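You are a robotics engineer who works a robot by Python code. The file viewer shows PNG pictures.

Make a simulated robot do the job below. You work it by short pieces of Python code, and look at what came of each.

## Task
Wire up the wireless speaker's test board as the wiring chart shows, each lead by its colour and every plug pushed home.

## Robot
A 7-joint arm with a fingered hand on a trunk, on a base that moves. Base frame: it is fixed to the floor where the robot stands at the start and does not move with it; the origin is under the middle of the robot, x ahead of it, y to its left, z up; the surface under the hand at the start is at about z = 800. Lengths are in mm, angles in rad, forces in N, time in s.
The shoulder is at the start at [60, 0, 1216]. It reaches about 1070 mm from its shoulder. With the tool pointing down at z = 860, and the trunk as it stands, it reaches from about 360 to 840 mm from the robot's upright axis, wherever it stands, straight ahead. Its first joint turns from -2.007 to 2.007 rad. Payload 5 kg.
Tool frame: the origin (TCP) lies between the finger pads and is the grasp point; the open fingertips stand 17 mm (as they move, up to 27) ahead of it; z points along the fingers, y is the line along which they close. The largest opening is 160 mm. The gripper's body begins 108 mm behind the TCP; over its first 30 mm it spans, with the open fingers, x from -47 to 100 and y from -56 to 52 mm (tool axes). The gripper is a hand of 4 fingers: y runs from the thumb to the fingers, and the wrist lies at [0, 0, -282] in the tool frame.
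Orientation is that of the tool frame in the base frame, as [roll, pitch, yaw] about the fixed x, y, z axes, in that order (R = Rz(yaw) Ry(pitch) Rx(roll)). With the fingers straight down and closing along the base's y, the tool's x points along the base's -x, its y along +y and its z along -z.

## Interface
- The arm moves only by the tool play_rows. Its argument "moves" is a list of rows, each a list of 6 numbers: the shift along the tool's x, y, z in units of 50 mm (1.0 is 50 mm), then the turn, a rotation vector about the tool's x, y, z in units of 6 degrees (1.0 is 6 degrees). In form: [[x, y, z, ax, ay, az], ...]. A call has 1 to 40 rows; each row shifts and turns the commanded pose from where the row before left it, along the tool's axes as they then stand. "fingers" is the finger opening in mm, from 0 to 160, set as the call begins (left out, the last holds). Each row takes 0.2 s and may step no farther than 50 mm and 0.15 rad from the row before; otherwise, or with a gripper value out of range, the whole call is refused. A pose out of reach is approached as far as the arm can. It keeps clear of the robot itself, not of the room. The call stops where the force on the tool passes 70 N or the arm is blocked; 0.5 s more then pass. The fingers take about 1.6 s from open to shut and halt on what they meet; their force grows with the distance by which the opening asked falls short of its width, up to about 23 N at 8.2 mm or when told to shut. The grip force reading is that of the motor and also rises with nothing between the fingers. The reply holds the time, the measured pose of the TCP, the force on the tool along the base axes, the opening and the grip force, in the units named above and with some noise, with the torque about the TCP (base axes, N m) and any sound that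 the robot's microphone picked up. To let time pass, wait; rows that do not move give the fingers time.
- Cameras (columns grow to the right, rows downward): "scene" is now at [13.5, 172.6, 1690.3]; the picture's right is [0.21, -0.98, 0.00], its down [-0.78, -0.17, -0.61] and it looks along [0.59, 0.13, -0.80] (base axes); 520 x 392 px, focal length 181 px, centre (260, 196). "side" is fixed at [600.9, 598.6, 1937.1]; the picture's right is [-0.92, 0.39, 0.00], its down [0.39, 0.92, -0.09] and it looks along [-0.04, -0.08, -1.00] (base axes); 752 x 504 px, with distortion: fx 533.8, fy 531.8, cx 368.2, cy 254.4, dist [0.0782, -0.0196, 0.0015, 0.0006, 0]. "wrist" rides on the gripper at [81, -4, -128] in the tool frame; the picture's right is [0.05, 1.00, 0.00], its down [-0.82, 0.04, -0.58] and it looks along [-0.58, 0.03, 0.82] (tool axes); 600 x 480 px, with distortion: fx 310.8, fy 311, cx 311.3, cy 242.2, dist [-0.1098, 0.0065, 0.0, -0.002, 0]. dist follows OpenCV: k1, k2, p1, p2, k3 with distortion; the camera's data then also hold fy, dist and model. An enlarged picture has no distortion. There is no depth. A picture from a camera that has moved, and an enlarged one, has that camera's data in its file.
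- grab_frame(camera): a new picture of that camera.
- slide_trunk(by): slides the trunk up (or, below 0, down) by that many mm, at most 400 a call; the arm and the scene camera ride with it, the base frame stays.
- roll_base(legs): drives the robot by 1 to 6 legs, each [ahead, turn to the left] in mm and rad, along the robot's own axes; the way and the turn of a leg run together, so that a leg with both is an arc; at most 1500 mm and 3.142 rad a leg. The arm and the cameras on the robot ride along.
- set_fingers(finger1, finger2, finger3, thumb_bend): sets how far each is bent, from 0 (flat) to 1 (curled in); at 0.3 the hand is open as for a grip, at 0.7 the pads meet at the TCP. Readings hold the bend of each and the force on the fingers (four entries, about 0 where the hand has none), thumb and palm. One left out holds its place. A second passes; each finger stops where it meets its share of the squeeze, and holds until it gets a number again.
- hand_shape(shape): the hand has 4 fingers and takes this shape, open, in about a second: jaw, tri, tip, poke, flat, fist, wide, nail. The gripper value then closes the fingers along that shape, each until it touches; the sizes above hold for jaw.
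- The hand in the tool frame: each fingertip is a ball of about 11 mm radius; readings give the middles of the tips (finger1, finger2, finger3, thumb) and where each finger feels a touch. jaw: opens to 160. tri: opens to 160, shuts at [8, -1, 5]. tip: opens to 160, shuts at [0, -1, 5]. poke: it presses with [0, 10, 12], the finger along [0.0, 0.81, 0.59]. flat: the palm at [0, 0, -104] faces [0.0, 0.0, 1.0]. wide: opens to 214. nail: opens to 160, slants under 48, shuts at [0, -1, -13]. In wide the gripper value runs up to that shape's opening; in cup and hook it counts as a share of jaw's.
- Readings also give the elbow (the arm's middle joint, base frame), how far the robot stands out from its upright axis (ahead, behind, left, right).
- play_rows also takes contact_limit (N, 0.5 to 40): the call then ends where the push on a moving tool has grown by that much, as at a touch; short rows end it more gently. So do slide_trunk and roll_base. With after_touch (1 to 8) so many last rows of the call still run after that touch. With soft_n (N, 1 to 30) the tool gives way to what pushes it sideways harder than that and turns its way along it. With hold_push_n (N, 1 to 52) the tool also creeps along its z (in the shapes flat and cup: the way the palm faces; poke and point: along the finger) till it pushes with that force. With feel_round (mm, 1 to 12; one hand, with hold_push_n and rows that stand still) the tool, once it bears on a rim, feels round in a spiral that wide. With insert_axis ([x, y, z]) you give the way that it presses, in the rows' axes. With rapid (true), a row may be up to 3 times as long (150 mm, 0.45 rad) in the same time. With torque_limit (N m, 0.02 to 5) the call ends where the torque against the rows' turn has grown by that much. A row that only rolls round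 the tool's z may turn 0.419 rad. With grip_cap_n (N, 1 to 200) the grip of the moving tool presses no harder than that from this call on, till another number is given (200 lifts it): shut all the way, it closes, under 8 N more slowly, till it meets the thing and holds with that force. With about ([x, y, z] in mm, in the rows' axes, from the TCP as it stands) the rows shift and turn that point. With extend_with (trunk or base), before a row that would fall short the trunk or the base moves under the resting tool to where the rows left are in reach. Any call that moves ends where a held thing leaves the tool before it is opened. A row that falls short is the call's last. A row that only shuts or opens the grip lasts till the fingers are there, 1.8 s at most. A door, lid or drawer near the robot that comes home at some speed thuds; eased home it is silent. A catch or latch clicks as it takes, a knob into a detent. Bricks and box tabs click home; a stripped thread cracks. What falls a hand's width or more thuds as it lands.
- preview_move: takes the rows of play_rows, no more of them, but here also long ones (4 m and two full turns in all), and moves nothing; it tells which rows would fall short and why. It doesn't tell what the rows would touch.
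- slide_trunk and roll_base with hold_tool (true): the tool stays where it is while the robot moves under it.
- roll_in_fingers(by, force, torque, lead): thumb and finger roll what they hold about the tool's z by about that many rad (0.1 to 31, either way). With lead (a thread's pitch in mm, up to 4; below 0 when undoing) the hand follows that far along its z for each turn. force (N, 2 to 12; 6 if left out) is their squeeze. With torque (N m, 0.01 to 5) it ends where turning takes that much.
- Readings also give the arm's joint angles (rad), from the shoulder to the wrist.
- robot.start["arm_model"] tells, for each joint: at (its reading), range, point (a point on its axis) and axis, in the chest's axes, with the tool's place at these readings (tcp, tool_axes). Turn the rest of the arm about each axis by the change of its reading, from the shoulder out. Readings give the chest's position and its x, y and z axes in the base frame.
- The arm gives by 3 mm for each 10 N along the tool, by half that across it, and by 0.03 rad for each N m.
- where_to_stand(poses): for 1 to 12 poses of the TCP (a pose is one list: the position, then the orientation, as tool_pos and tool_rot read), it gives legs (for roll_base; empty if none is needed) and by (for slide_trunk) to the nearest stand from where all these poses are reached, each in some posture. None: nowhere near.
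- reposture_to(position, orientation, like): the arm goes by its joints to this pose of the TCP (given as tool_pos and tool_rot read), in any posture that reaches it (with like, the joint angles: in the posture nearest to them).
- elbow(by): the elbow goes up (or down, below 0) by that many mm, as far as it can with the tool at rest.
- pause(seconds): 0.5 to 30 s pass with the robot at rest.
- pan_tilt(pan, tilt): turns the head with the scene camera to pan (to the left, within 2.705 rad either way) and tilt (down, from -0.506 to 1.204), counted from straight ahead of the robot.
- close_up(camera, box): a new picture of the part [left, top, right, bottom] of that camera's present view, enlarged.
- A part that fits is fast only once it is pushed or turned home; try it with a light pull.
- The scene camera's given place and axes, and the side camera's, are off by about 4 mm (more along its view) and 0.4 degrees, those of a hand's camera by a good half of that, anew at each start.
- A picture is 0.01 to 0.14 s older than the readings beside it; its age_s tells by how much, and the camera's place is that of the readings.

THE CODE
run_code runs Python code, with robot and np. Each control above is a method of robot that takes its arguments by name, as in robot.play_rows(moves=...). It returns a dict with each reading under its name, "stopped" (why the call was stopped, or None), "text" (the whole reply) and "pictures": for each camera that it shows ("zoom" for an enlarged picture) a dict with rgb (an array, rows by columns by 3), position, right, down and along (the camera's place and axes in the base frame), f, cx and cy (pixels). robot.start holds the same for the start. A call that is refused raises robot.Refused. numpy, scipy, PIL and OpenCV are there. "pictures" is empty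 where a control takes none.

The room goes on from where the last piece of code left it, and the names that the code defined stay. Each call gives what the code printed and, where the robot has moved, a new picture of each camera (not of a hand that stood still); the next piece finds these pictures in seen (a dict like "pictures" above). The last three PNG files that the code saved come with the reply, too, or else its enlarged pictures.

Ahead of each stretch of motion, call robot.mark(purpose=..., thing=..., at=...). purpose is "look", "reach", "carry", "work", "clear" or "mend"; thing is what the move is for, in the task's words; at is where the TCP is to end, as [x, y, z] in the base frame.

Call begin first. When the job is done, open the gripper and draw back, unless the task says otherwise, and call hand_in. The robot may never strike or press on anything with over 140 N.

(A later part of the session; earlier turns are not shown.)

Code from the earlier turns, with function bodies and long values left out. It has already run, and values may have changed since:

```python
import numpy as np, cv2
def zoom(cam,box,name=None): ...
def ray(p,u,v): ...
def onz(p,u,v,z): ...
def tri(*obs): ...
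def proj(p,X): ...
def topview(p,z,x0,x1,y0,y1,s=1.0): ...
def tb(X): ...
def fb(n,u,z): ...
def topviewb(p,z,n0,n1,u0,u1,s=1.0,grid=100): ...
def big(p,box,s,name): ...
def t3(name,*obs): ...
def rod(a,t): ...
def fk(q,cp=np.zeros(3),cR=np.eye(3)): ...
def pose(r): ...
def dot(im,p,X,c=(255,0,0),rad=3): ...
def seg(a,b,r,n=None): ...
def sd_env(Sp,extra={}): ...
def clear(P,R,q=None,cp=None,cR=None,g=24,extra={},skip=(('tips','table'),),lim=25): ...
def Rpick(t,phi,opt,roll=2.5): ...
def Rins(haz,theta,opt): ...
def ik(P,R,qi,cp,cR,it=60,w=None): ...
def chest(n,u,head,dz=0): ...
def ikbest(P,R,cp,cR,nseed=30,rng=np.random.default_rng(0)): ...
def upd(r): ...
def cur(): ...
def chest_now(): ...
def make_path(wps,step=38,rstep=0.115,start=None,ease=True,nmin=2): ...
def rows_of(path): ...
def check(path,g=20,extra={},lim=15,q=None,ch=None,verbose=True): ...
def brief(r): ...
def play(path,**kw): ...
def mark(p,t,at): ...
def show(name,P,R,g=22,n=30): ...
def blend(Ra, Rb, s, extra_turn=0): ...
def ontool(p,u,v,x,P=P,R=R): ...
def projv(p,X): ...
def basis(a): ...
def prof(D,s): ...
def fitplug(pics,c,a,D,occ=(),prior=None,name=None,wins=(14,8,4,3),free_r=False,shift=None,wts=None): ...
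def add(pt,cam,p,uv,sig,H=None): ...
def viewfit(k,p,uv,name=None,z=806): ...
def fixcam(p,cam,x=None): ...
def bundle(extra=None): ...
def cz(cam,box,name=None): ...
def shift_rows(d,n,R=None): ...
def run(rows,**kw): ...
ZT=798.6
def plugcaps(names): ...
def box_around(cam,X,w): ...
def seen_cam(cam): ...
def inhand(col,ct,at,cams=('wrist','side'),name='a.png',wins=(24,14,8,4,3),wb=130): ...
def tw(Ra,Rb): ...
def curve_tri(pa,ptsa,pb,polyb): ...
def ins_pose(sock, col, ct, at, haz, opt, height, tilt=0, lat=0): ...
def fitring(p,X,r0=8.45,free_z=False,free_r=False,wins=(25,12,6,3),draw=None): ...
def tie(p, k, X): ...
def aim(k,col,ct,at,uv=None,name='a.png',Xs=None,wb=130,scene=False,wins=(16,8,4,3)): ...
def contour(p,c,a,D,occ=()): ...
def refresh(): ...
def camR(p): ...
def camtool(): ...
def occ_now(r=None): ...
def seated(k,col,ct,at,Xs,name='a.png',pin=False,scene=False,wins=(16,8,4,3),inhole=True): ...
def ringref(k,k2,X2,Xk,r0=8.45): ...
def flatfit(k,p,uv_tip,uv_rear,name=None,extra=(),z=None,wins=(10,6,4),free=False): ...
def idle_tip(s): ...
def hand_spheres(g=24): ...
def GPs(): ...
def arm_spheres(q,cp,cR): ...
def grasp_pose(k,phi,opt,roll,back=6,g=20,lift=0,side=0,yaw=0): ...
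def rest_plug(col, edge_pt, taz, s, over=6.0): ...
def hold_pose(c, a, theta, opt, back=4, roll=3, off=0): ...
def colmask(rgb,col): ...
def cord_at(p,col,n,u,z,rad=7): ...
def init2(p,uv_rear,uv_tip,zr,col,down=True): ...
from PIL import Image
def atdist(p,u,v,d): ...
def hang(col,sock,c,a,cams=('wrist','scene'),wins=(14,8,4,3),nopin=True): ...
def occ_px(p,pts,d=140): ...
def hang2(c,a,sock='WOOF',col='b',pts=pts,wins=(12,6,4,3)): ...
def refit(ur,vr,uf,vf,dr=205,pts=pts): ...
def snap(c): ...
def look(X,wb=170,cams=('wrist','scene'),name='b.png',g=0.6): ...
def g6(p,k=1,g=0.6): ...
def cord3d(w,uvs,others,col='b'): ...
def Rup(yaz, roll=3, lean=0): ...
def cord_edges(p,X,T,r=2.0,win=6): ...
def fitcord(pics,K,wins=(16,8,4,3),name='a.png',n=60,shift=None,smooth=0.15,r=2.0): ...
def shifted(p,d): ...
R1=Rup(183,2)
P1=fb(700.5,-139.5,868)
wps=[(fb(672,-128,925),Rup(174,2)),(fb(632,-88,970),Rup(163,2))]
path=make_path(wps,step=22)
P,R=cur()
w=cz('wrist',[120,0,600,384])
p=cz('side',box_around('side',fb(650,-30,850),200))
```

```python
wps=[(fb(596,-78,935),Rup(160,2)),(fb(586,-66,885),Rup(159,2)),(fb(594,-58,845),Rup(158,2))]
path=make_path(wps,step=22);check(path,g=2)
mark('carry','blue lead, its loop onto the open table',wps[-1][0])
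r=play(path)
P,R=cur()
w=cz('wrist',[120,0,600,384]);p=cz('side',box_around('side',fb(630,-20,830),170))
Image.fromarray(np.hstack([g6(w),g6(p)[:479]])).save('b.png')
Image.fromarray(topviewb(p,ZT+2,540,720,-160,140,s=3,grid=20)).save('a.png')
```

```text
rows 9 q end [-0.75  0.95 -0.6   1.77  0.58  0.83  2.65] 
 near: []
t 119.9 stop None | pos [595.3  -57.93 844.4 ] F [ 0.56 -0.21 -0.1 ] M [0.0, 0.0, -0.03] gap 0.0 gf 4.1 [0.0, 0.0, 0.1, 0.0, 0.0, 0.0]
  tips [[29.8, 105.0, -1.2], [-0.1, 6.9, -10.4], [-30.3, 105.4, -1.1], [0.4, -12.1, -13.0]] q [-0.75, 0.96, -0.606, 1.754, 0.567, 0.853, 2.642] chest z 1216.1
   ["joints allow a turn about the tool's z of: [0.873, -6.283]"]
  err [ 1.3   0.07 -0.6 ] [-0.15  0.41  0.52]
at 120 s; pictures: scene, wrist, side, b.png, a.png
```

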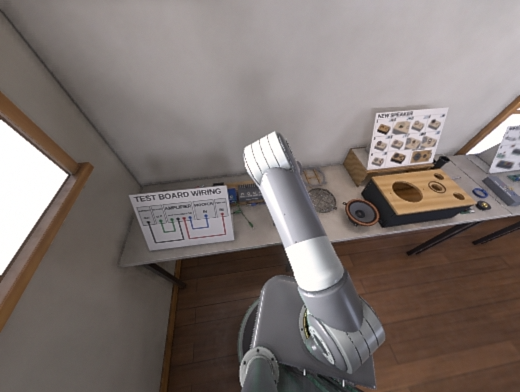

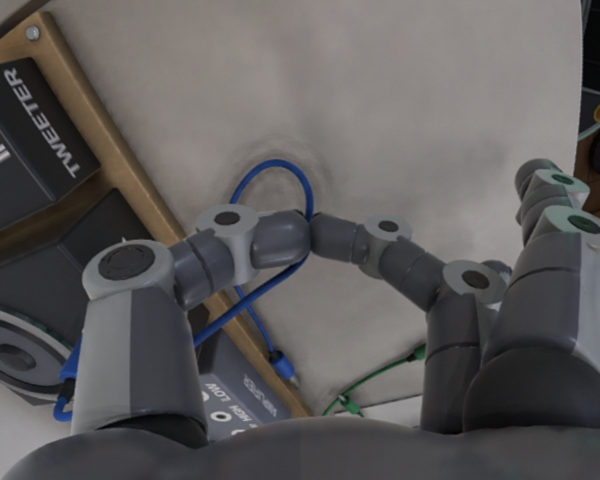

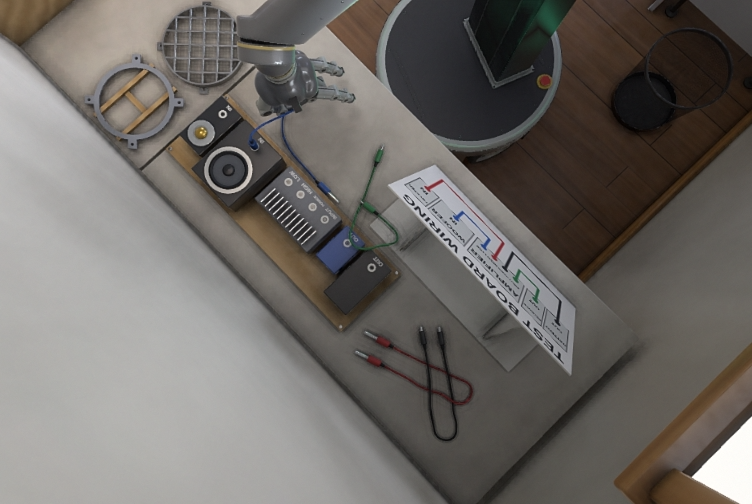

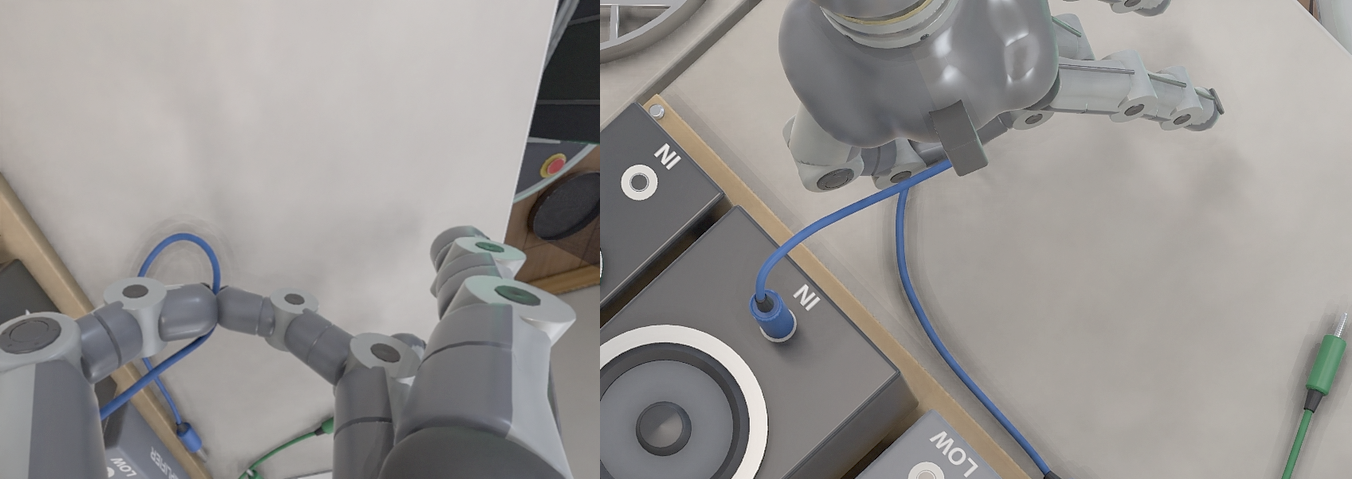

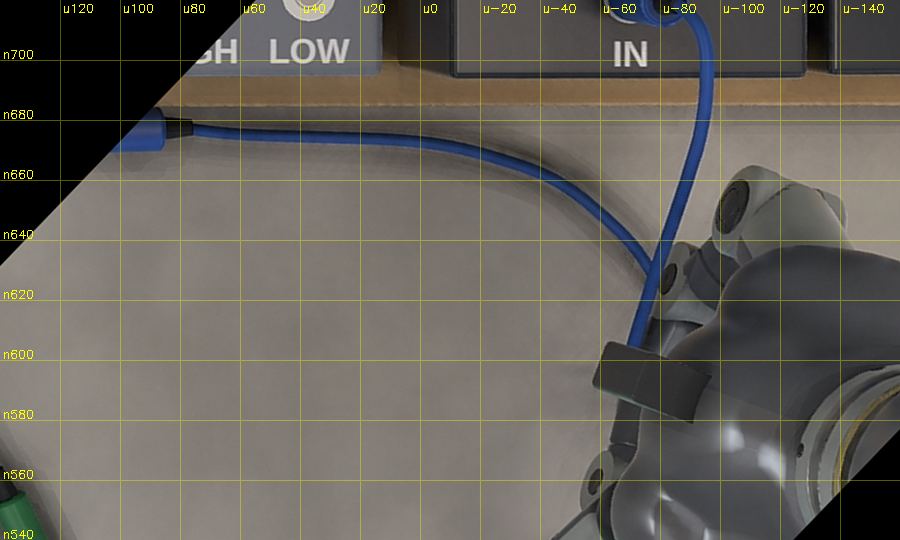

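```python
P,R=cur();P1=fb(612,-72,890)
mark('clear','blue lead',P1)
r=run([[0]*6],fingers=22,grip_cap_n=200)
path=make_path([(P1,Rup(148,3))],step=16);check(path,g=22)
r=play(path)
w=cz('wrist',[60,40,560,440]);p=cz('side',box_around('side',fb(640,-20,830),170))
Image.fromarray(np.hstack([g6(w),g6(p)[:479]])).save('b.png')
Image.fromarray(np.vstack([topviewb(p,ZT+2,540,720,-160,140,s=3,grid=20),topviewb(w,ZT+2,540,720,-160,140,s=3,grid=20)])).save('a.png')
```

```text
t 121.1 stop None | pos [595.22 -57.58 844.4 ] F [ 0.32 -0.01  0.4 ] M [-0.01, 0.03, 0.02] gap 22.0 gf 0.1 [0.0, 0.0, 0.0, 0.1, 0.0, 0.0]
  tips [[30.5, 122.5, -13.3], [-0.7, 22.3, -12.1], [-29.4, 122.7, -12.6], [0.1, -24.1, -13.8]] q [-0.752, 0.96, -0.607, 1.756, 0.571, 0.852, 2.648] chest z 1216.1
   ['mean force: [0.21, 0.04, 0.34]', "joints allow a turn about the tool's z of: [0.873, -6.283]"]
rows 6 q end [-0.76  0.93 -0.69  1.71  0.51  1.    2.78] 
 near: []
t 122.7 stop None | pos [611.05 -72.3  889.4 ] F [0.52 1.09 0.3 ] M [0.01, 0.01, -0.01] gap 22.4 gf 0.1 [0.0, 0.0, 0.1, 0.0, 0.0, 0.0]
  tips [[30.5, 122.5, -13.3], [-0.7, 22.3, -12.1], [-29.4, 122.7, -12.6], [0.1, -24.1, -13.8]] q [-0.752, 0.918, -0.67, 1.712, 0.503, 0.979, 2.791] chest z 1216.2
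   ["joints allow a turn about the tool's z of: [0.873, -6.283]"]
  err [-0.95 -0.3  -0.6 ] [-0.13 -0.31  0.09]
at 123 s; pictures: scene, wrist, side, b.png, a.png
```

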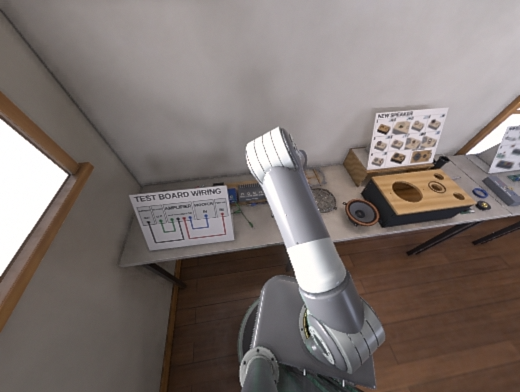

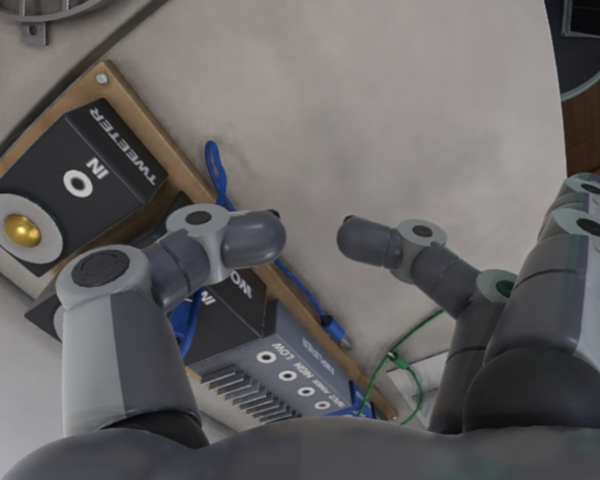

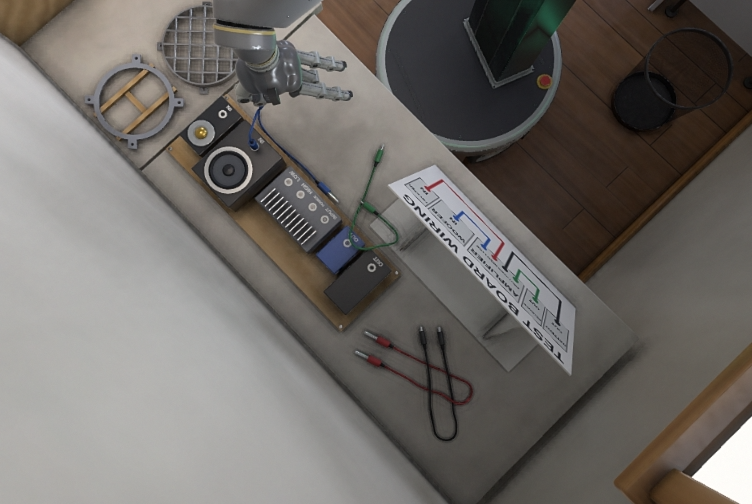

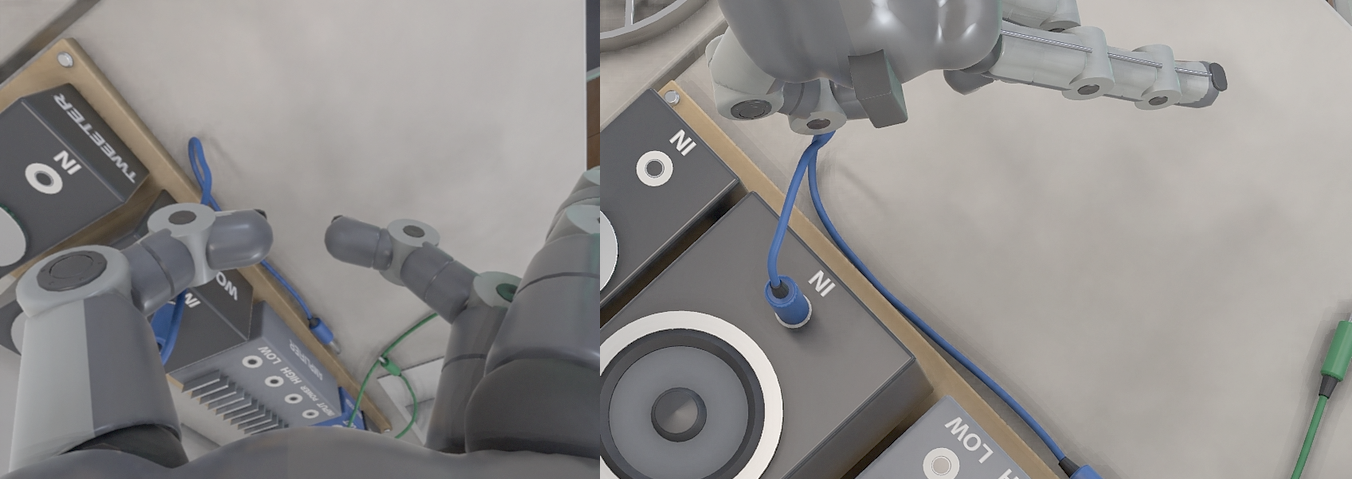

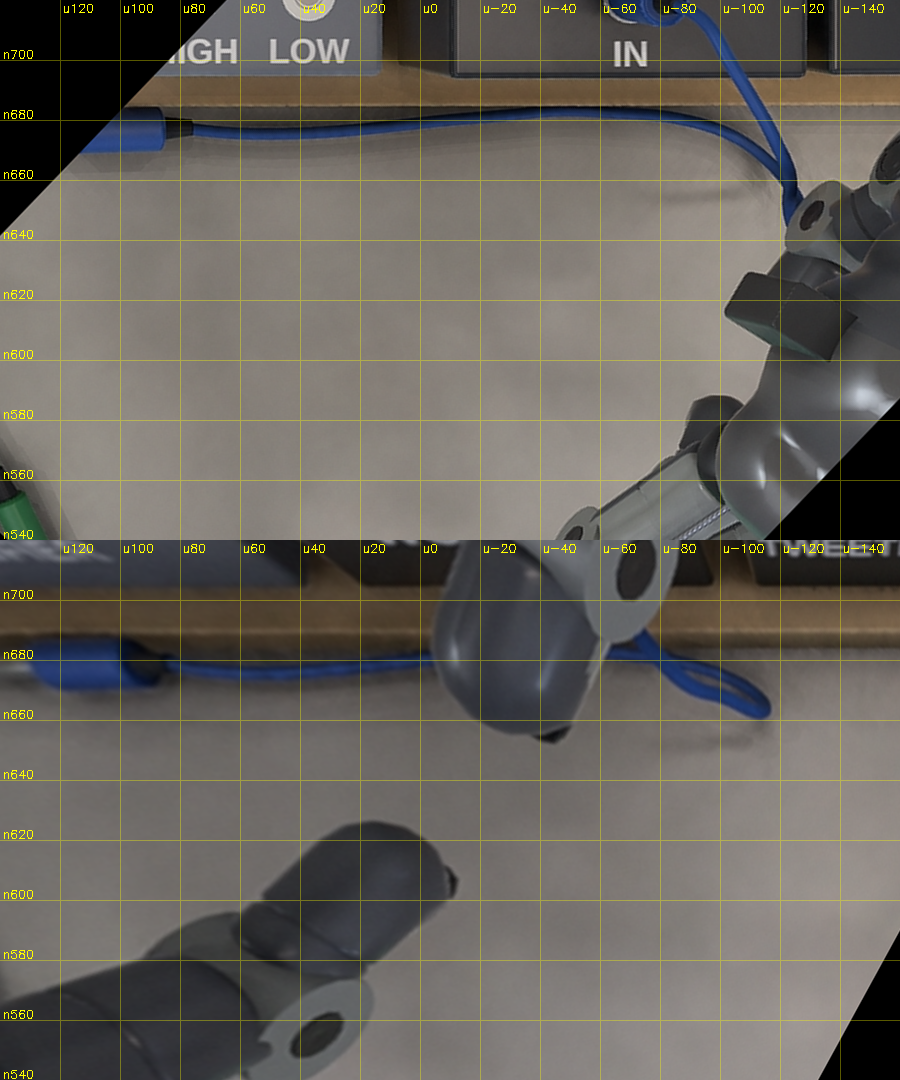

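```python
w=cz('wrist',[130,120,330,280]);w2=cz('wrist',[110,260,310,420]);p=cz('side',box_around('side',fb(690,-80,870),110))
Image.fromarray(np.hstack([g6(w),g6(w2),g6(p)[:479]])).save('b.png')
for uv in [(352,345),(343,300),(365,240),(395,160),(410,120)]:
    print(uv,[tb(onz(p,*uv,z)).round(0).tolist() for z in (940,920,900,880,860,840)])
s=cz('scene',box_around('scene',fb(690,-80,860),62));Image.fromarray(g6(s)).save('s.png')
```

```text
(352, 345) [[718.0, -37.0, 940.0], [717.0, -44.0, 920.0], [716.0, -52.0, 900.0], [715.0, -60.0, 880.0], [714.0, -67.0, 860.0], [713.0, -75.0, 840.0]]
(343, 300) [[711.0, -48.0, 940.0], [710.0, -56.0, 920.0], [709.0, -64.0, 900.0], [708.0, -72.0, 880.0], [706.0, -79.0, 860.0], [705.0, -87.0, 840.0]]
(365, 240) [[695.0, -56.0, 940.0], [694.0, -64.0, 920.0], [692.0, -72.0, 900.0], [691.0, -81.0, 880.0], [689.0, -89.0, 860.0], [687.0, -97.0, 840.0]]
(395, 160) [[674.0, -67.0, 940.0], [671.0, -76.0, 920.0], [669.0, -84.0, 900.0], [667.0, -92.0, 880.0], [665.0, -101.0, 860.0], [663.0, -109.0, 840.0]]
(410, 120) [[663.0, -73.0, 940.0], [660.0, -81.0, 920.0], [658.0, -90.0, 900.0], [656.0, -98.0, 880.0], [654.0, -107.0, 860.0], [651.0, -115.0, 840.0]]
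at 123 s; pictures: b.png, s.png
```

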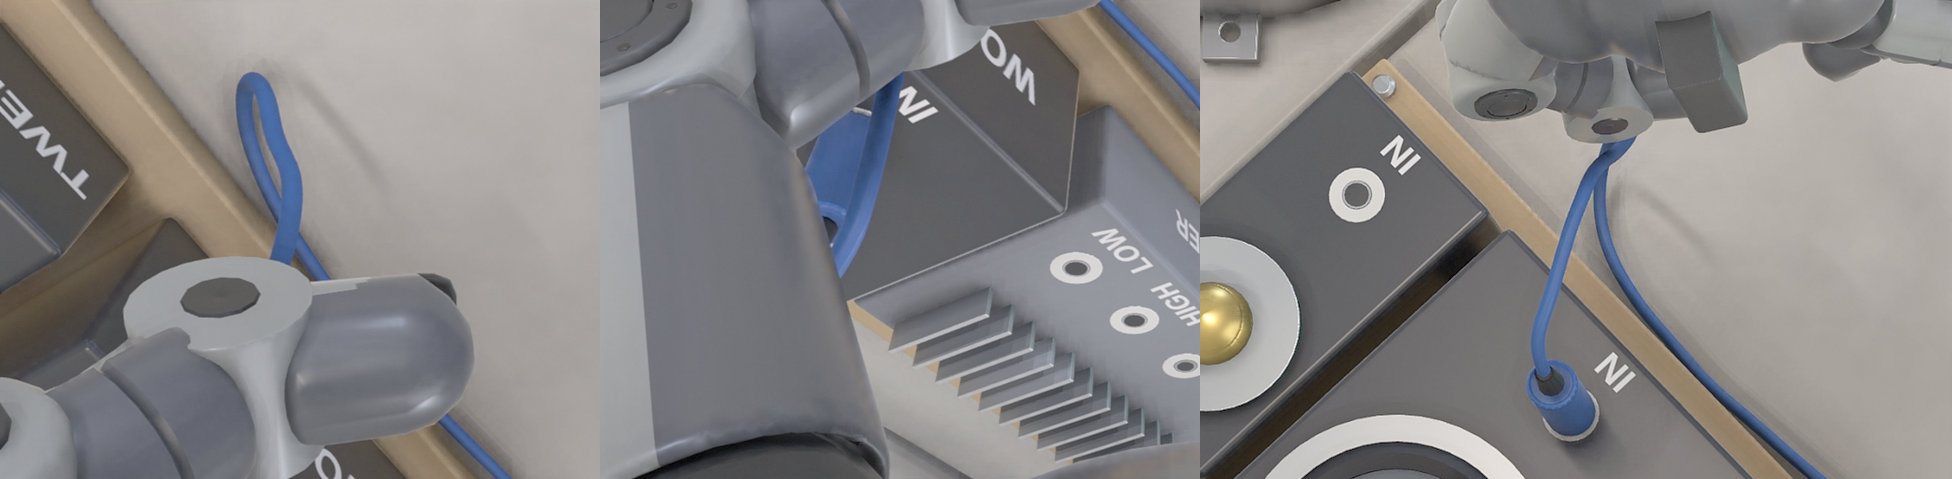

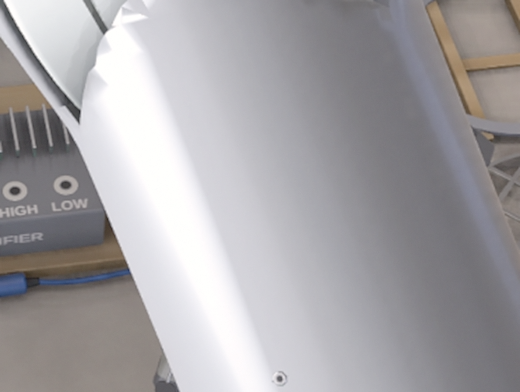

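```python
cord3d(w,[(286,245),(290,190),(275,135),(262,92),(245,110),(255,160),(310,265)],[p])
cord3d(w2,[(287,100),(278,160),(255,230)],[p])
for u_,v_ in [(286,245),(290,190),(275,135),(262,92)]:
    o,d=ray(w,u_,v_);print((u_,v_),[(tb(o+d*t).round(0).tolist(),proj(p,o+d*t).round(0).tolist()) for t in (130,150,170,190)])
```

```text
(286, 245) [ 635. -108.  899.] None
(290, 190) [ 646. -103.  862.] None
(275, 135) [ 651. -109.  839.] ([653.3, -108.3, 834.8], np.float64(5.2))
(262, 92) [ 648. -118.  838.] ([655.5, -115.5, 819.7], np.float64(8.6))
(245, 110) [ 663. -113.  814.] ([660.3, -114.3, 821.3], np.float64(6.5))
(255, 160) [677. -99. 797.] ([657.9, -107.7, 838.8], np.float64(9.0))
(310, 265) [682. -69. 801.] ([682.1, -68.6, 800.1], np.float64(5.3))
(287, 100) [661. -84. 924.] ([671.7, -76.1, 912.0], np.float64(8.4))
(278, 160) [658. -85. 936.] ([675.6, -72.1, 918.6], np.float64(11.1))
(255, 230) [655. -87. 950.] None
(286, 245) [([633.0, -109.0, 905.0], [426.0, 10.0]), ([641.0, -103.0, 887.0], [429.0, 66.0]), ([650.0, -98.0, 870.0], [432.0, 120.0]), ([658.0, -92.0, 853.0], [435.0, 172.0])]
(290, 190) [([629.0, -114.0, 901.0], [426.0, -7.0]), ([637.0, -110.0, 883.0], [429.0, 46.0]), ([644.0, -105.0, 866.0], [432.0, 97.0]), ([652.0, -100.0, 848.0], [435.0, 147.0])]
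(275, 135) [([626.0, -121.0, 899.0], [418.0, -25.0]), ([634.0, -117.0, 880.0], [420.0, 26.0]), ([642.0, -114.0, 862.0], [422.0, 74.0]), ([649.0, -110.0, 844.0], [423.0, 122.0])]
(262, 92) [([625.0, -126.0, 897.0], [411.0, -39.0]), ([632.0, -123.0, 879.0], [412.0, 10.0]), ([640.0, -121.0, 860.0], [413.0, 56.0]), ([647.0, -118.0, 842.0], [414.0, 102.0])]
at 123 s; pictures: none, as the robot has not moved
```

```python
R1=Rup(142,2);P1=fb(677,-71,877)
mark('reach','blue lead',P1)
path=make_path([(fb(634,-101,908),Rup(144,2)),(fb(660,-85,893),R1),(P1,R1)],step=14);check(path,g=32)
print(robot.preview_move(moves=rows_of(path))['text'][:200])
r=play(path,fingers=32)
w=cz('wrist',[160,120,460,360]);p=cz('side',box_around('side',fb(690,-80,870),110))
Image.fromarray(np.hstack([g6(w),g6(p)[:479]])).save('b.png')
```

```text
rows 10 q end [-0.72  1.06 -0.69  1.46  0.49  1.1   2.93] 
 near: [(8.3, 10, ('tips', 'woof')), (9.3, 10, ('dist', 'woof')), (12.2, 10, ('knuck', 'woof')), (12.6, 10, ('pinch', 'woof')), (14.6, 10, ('knuck', 'cone'))]
every row is in reach
fingertips at the last pose, as now bent (base frame): [[533.0, 180.0, 895.0], [638.0, 179.0, 890.0], [552.0, 237.0, 895.0], [682.0, 165.0, 891.0]]
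t 125.2 stop None | pos [676.84 -69.79 877.4 ] F [0.16 0.15 0.7 ] M [-0.01, -0.02, 0.02] gap 30.7 gf 0.1 [0.1, 0.1, 0.1, 0.0, 0.0, 0.0]
  tips [[30.5, 122.5, -13.3], [0.0, 26.7, -11.3], [-29.4, 122.7, -12.6], [-0.2, -28.6, -14.3]] q [-0.77, 1.11, -0.796, 1.454, 0.576, 1.182, 2.843] chest z 1216.0
   ["joints allow a turn about the tool's z of: [0.698, -6.283]"]
  err [-0.16  1.21  0.4 ] [0.4  0.32 0.02]
at 125 s; pictures: scene, wrist, side, b.png
```

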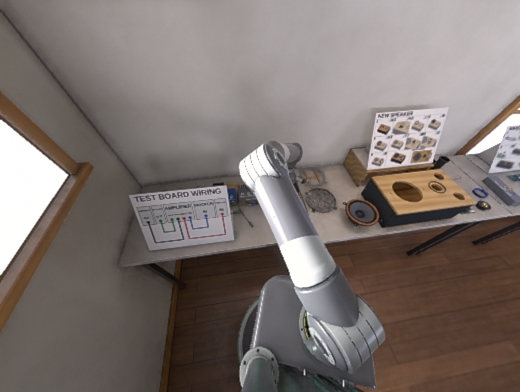

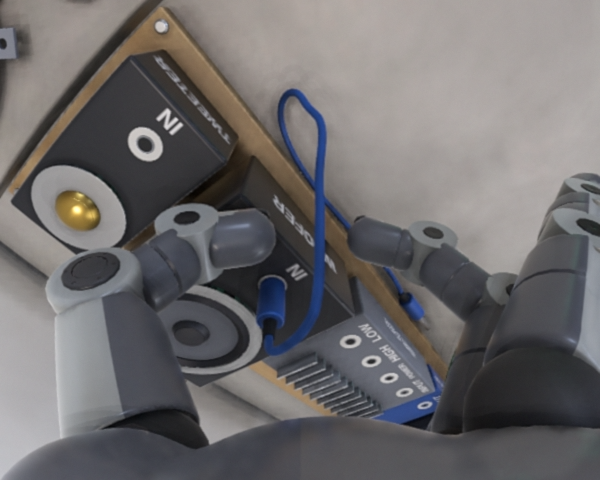

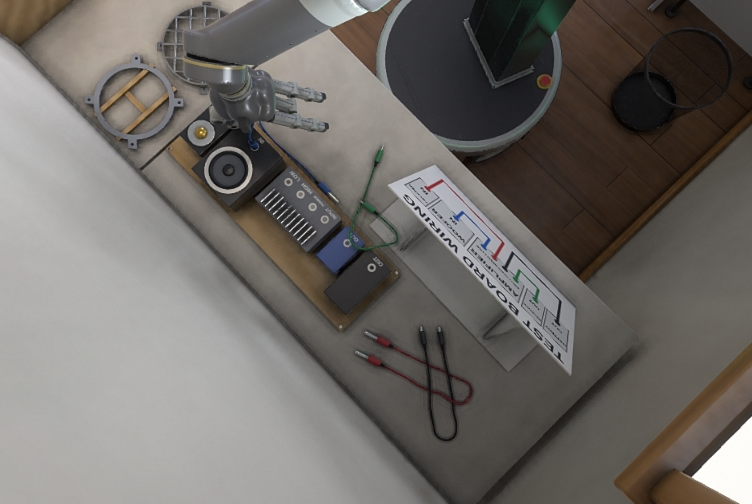

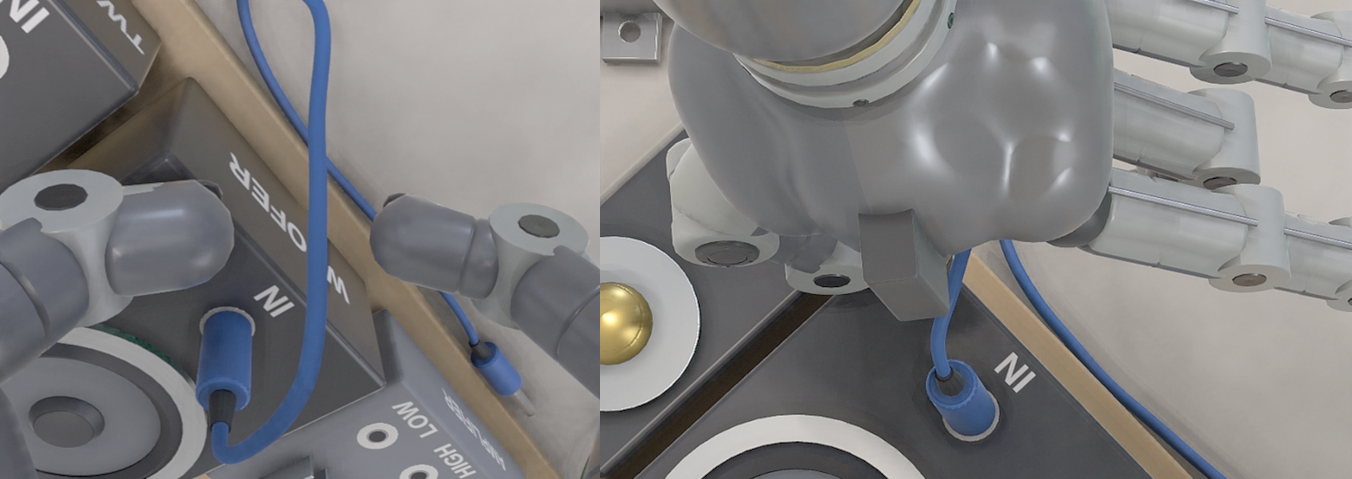

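```python
w=cz('wrist',[260,170,385,270]);Pc,Rc=camtool()
lab=cv2.cvtColor(w['rgb'].astype(np.float32)/255,cv2.COLOR_RGB2LAB)
for v in range(20,479,50):
    b=-lab[v-2:v+3,220:360,2].mean(0);m=b>(b.max()+np.percentile(b,10))/2;i=np.nonzero(m)[0]
    wd=len(i);u=220+i.mean();o,d=ray(w,u,v);X=o+d*(w['f']*4/wd)/(d@w['along']);print(v,wd,np.round(Rc.T@(X-Pc),1),tb(X))
Image.fromarray(g6(w)).save('b.png')
```

```text
20 54 [ 37.   -0.2 -24.4] [ 656.12 -100.57  901.78]
70 63 [ 40.7  -0.4 -40.9] [ 654.62 -104.03  918.29]
120 44 [19.8  2.4 -6.3] [664.03 -84.91 883.83]
170 75 [ 42.8   0.9 -57.8] [ 652.87 -105.38  935.23]
220 46 [ 15.4   2.7 -16.6] [666.89 -81.53 894.14]
270 47 [ 13.3   2.6 -21.4] [668.39 -80.07 898.96]
320 48 [ 11.3   2.6 -26. ] [669.77 -78.63 903.58]
370 49 [  9.4   2.6 -30.5] [671.09 -77.24 908.01]
420 50 [  7.6   2.7 -34.7] [672.3  -75.86 912.27]
470 49 [  2.8   3.  -35.2] [675.05 -71.91 912.76]
at 125 s; pictures: b.png
```

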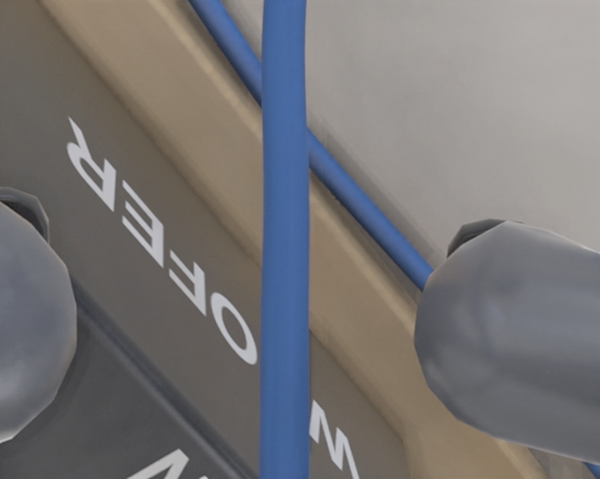

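```python
r=run([[0]*6],fingers=0,grip_cap_n=5)
wps=[(fb(620,-55,872),Rup(152,2)),(fb(545,-22,850),Rup(160,2))]
path=make_path(wps,step=10,ease=False);check(path,g=2)
mark('carry','blue lead, its loose plug away from the board',fb(470,5,835))
r=play(path,contact_limit=4)
w=cz('wrist',[60,60,560,460]);p=cz('side',box_around('side',fb(620,0,830),190))
Image.fromarray(np.hstack([g6(w),g6(p)[:479]])).save('b.png')
```

```text
t 127.1 stop None | pos [676.75 -69.76 877.5 ] F [ 0.89  0.09 -0.3 ] M [0.03, -0.01, 0.01] gap 0.0 gf 4.8 [0.1, 0.0, 0.1, 0.0, 0.0, 0.0]
  tips [[29.4, 120.9, -11.5], [0.6, 7.5, -10.1], [-30.4, 120.6, -10.3], [-0.8, -12.2, -12.8]] q [-0.77, 1.11, -0.796, 1.456, 0.576, 1.18, 2.843] chest z 1216.0
   ['mean force: [-0.01, 0.1, 0.11]', "joints allow a turn about the tool's z of: [0.698, -6.283]"]
rows 15 q end [-0.92  0.91 -0.69  1.95  0.73  0.8   2.54] 
 near: [(10.6, 0, ('dist', 'woof')), (11.2, 0, ('tips', 'woof')), (12.6, 1, ('knuck', 'woof')), (12.6, 1, ('pinch', 'woof'))]
t 133.2 stop None | pos [545.3  -22.14 848.8 ] F [-0.36  0.46  0.4 ] M [-0.01, 0.02, 0.0] gap 0.0 gf 5.4 [0.1, 0.0, 0.0, 0.1, 0.0, 0.1]
  tips [[29.6, 105.2, -0.2], [-0.1, 6.2, -11.9], [-29.5, 108.0, -1.7], [-0.9, -13.1, -14.5]] q [-0.92, 0.916, -0.691, 1.944, 0.738, 0.799, 2.541] chest z 1215.9
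   ["joints allow a turn about the tool's z of: [0.873, -6.283]"]
  err [ 0.3  -0.14 -1.2 ] [-0.32 -0.21 -0.33]
at 133 s; pictures: scene, wrist, side, b.png
```

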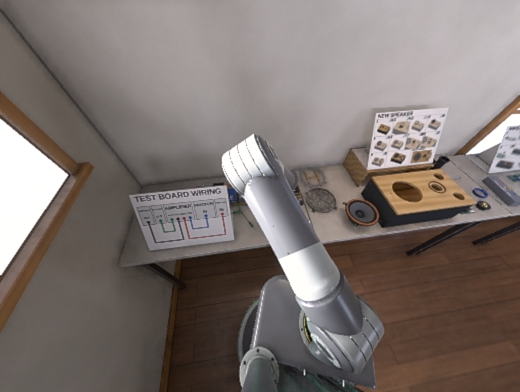

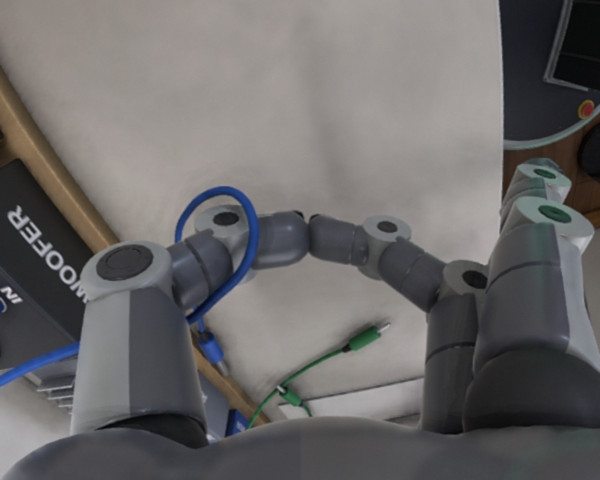

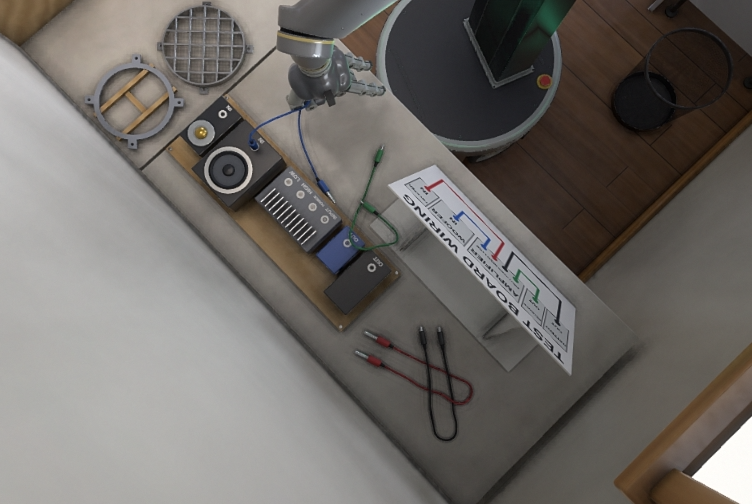

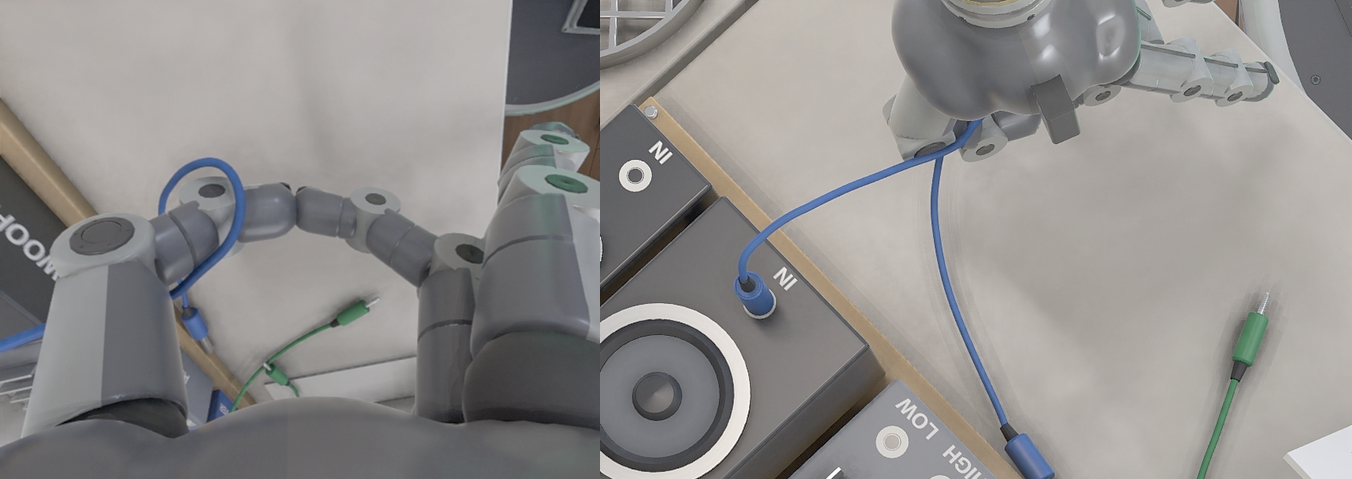

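```python
wps=[(fb(460,-32,840),Rup(160,2))]
path=make_path(wps,step=10,ease=False);check(path,g=2)
mark('carry','blue lead, its loose plug away from the board',wps[-1][0])
r=play(path,contact_limit=4)
w=cz('wrist',[20,60,520,460]);p=cz('side',box_around('side',fb(590,0,830),190))
Image.fromarray(np.hstack([g6(w),g6(p)[:479]])).save('b.png')
Image.fromarray(topviewb(p,ZT+2,460,720,-160,160,s=3,grid=20)).save('a.png')
```

```text
rows 9 q end [-0.89  0.81 -0.62  2.2   0.91  0.6   2.39] 
 near: []
t 135.6 stop stopped in row 5: the force on the tool changed by as much as was asked; the commanded pose now lies on the row's line, as far along as the tool got | pos [508.39 -28.24 847.  ] F [0.73 0.8  0.3 ] M [-0.02, 0.0, -0.02] gap 0.0 gf 4.9 [0.0, 0.0, 0.0, 0.0, 0.0, 0.0]
  tips [[29.6, 105.2, -0.2], [-0.1, 6.2, -11.9], [-29.5, 108.0, -1.7], [-0.9, -13.1, -14.5]] q [-0.918, 0.867, -0.672, 2.059, 0.801, 0.717, 2.482] chest z 1216.0
   ["joints allow a turn about the tool's z of: [0.873, -6.283]", "stopped in row 5: the force on the tool changed by as much as was asked; the commanded pose now lies on the row's line, as far along as the tool got"]
  err [48.39  3.76  7.  ] [-0.24  0.01  0.01]
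at 136 s; pictures: scene, wrist, side, b.png, a.png
```

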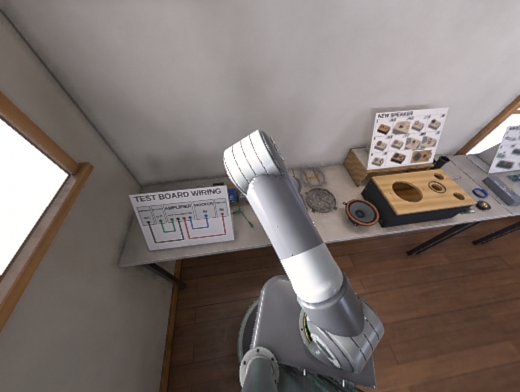

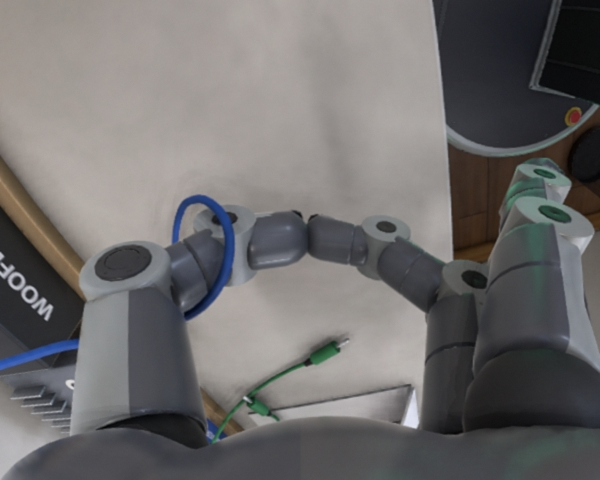

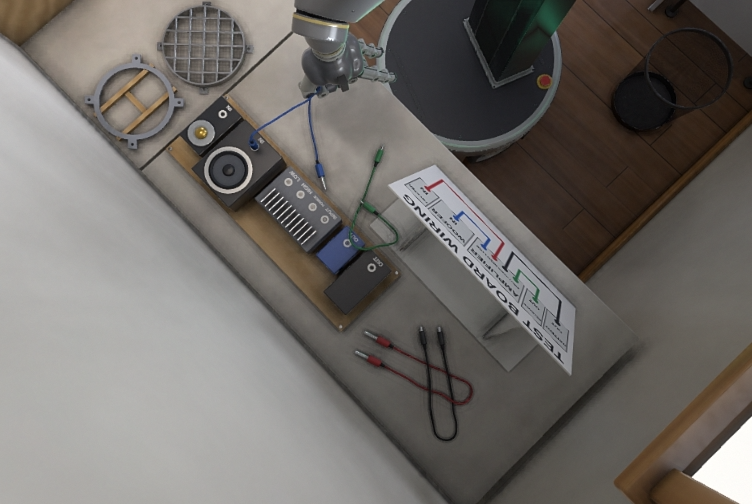

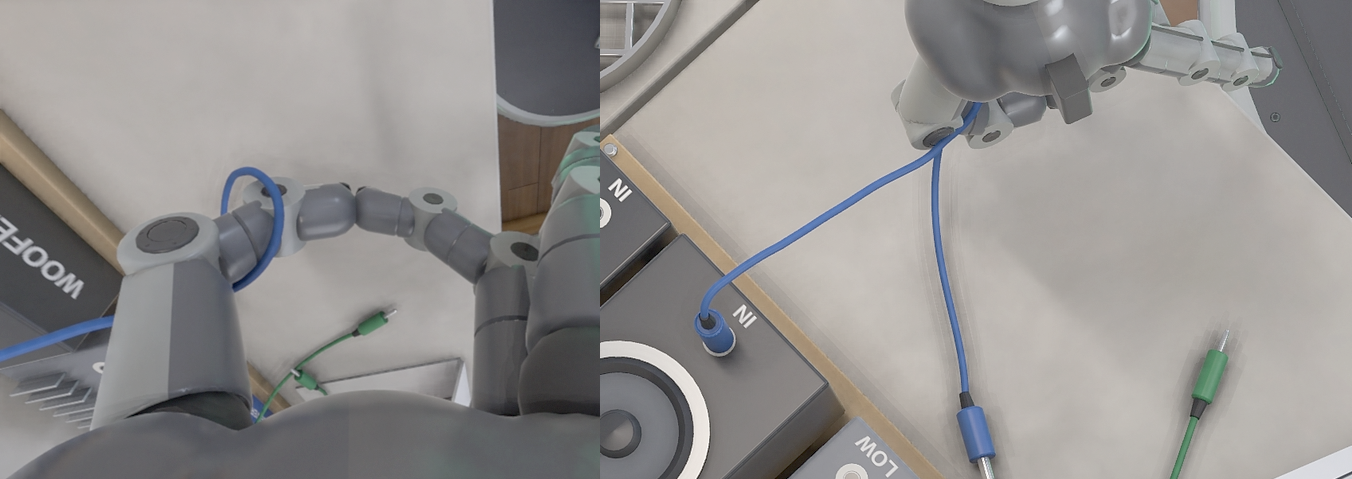

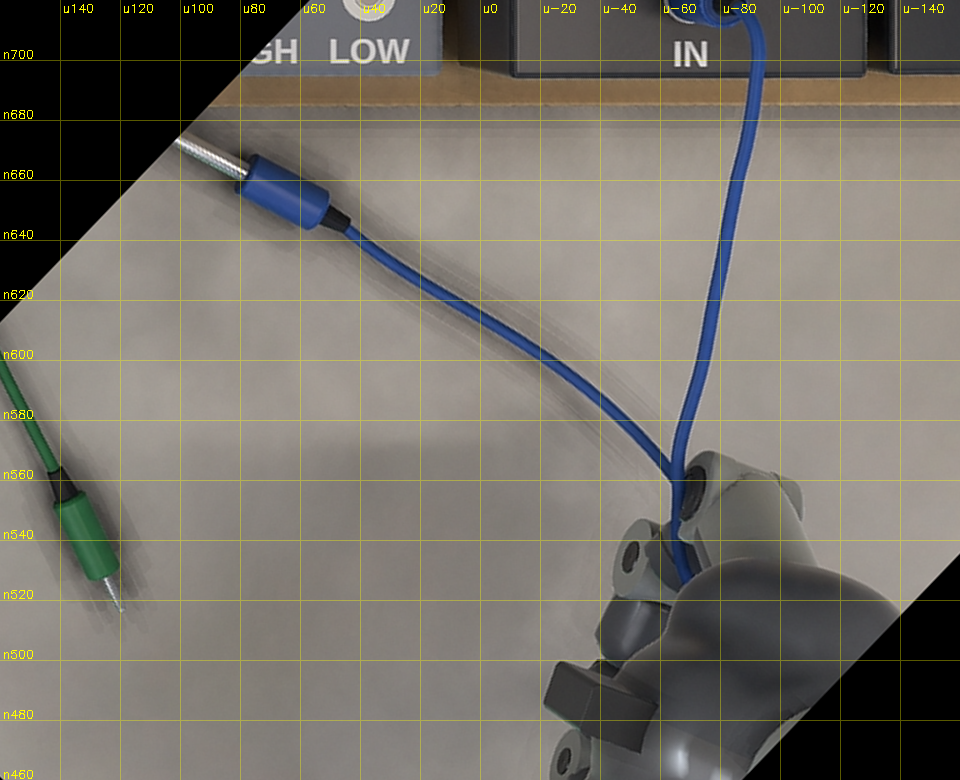

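```python
P,R=cur()
wps=[(P+fb(8,0,4),R),(fb(535,-22,880),Rup(157,2)),(fb(560,-12,935),Rup(152,3))]
mark('clear','blue lead',wps[-1][0])
path=make_path(wps,step=12);check(path,g=60)
r=play(path,fingers=120,grip_cap_n=200)
w=cz('wrist',[20,60,520,460]);p=cz('side',box_around('side',fb(620,0,830),190))
Image.fromarray(np.hstack([g6(w),g6(p)[:479]])).save('b.png')
Image.fromarray(topviewb(p,ZT+2,460,720,-160,160,s=3,grid=20)).save('a.png')
```

```text
rows 11 q end [-1.03  0.81 -0.84  1.91  0.55  1.02  2.73] 
 near: []
t 138.2 stop None | pos [560.83 -10.68 934.7 ] F [-0.14 -0.37 -1.2 ] M [0.01, 0.02, -0.02] gap 119.4 gf 0.1 [0.0, 0.1, 0.0, 0.1, 0.1, 0.0]
  tips [[30.5, 125.3, -14.8], [0.1, 70.1, 5.9], [-30.4, 123.7, -14.1], [0.3, -72.5, 4.0]] q [-1.025, 0.808, -0.843, 1.909, 0.555, 1.016, 2.719] chest z 1215.9
   ["joints allow a turn about the tool's z of: [1.047, -6.283]"]
  err [ 0.83  1.32 -0.3 ] [ 0.16 -0.2   0.22]
at 138 s; pictures: scene, wrist, side, b.png, a.png
```

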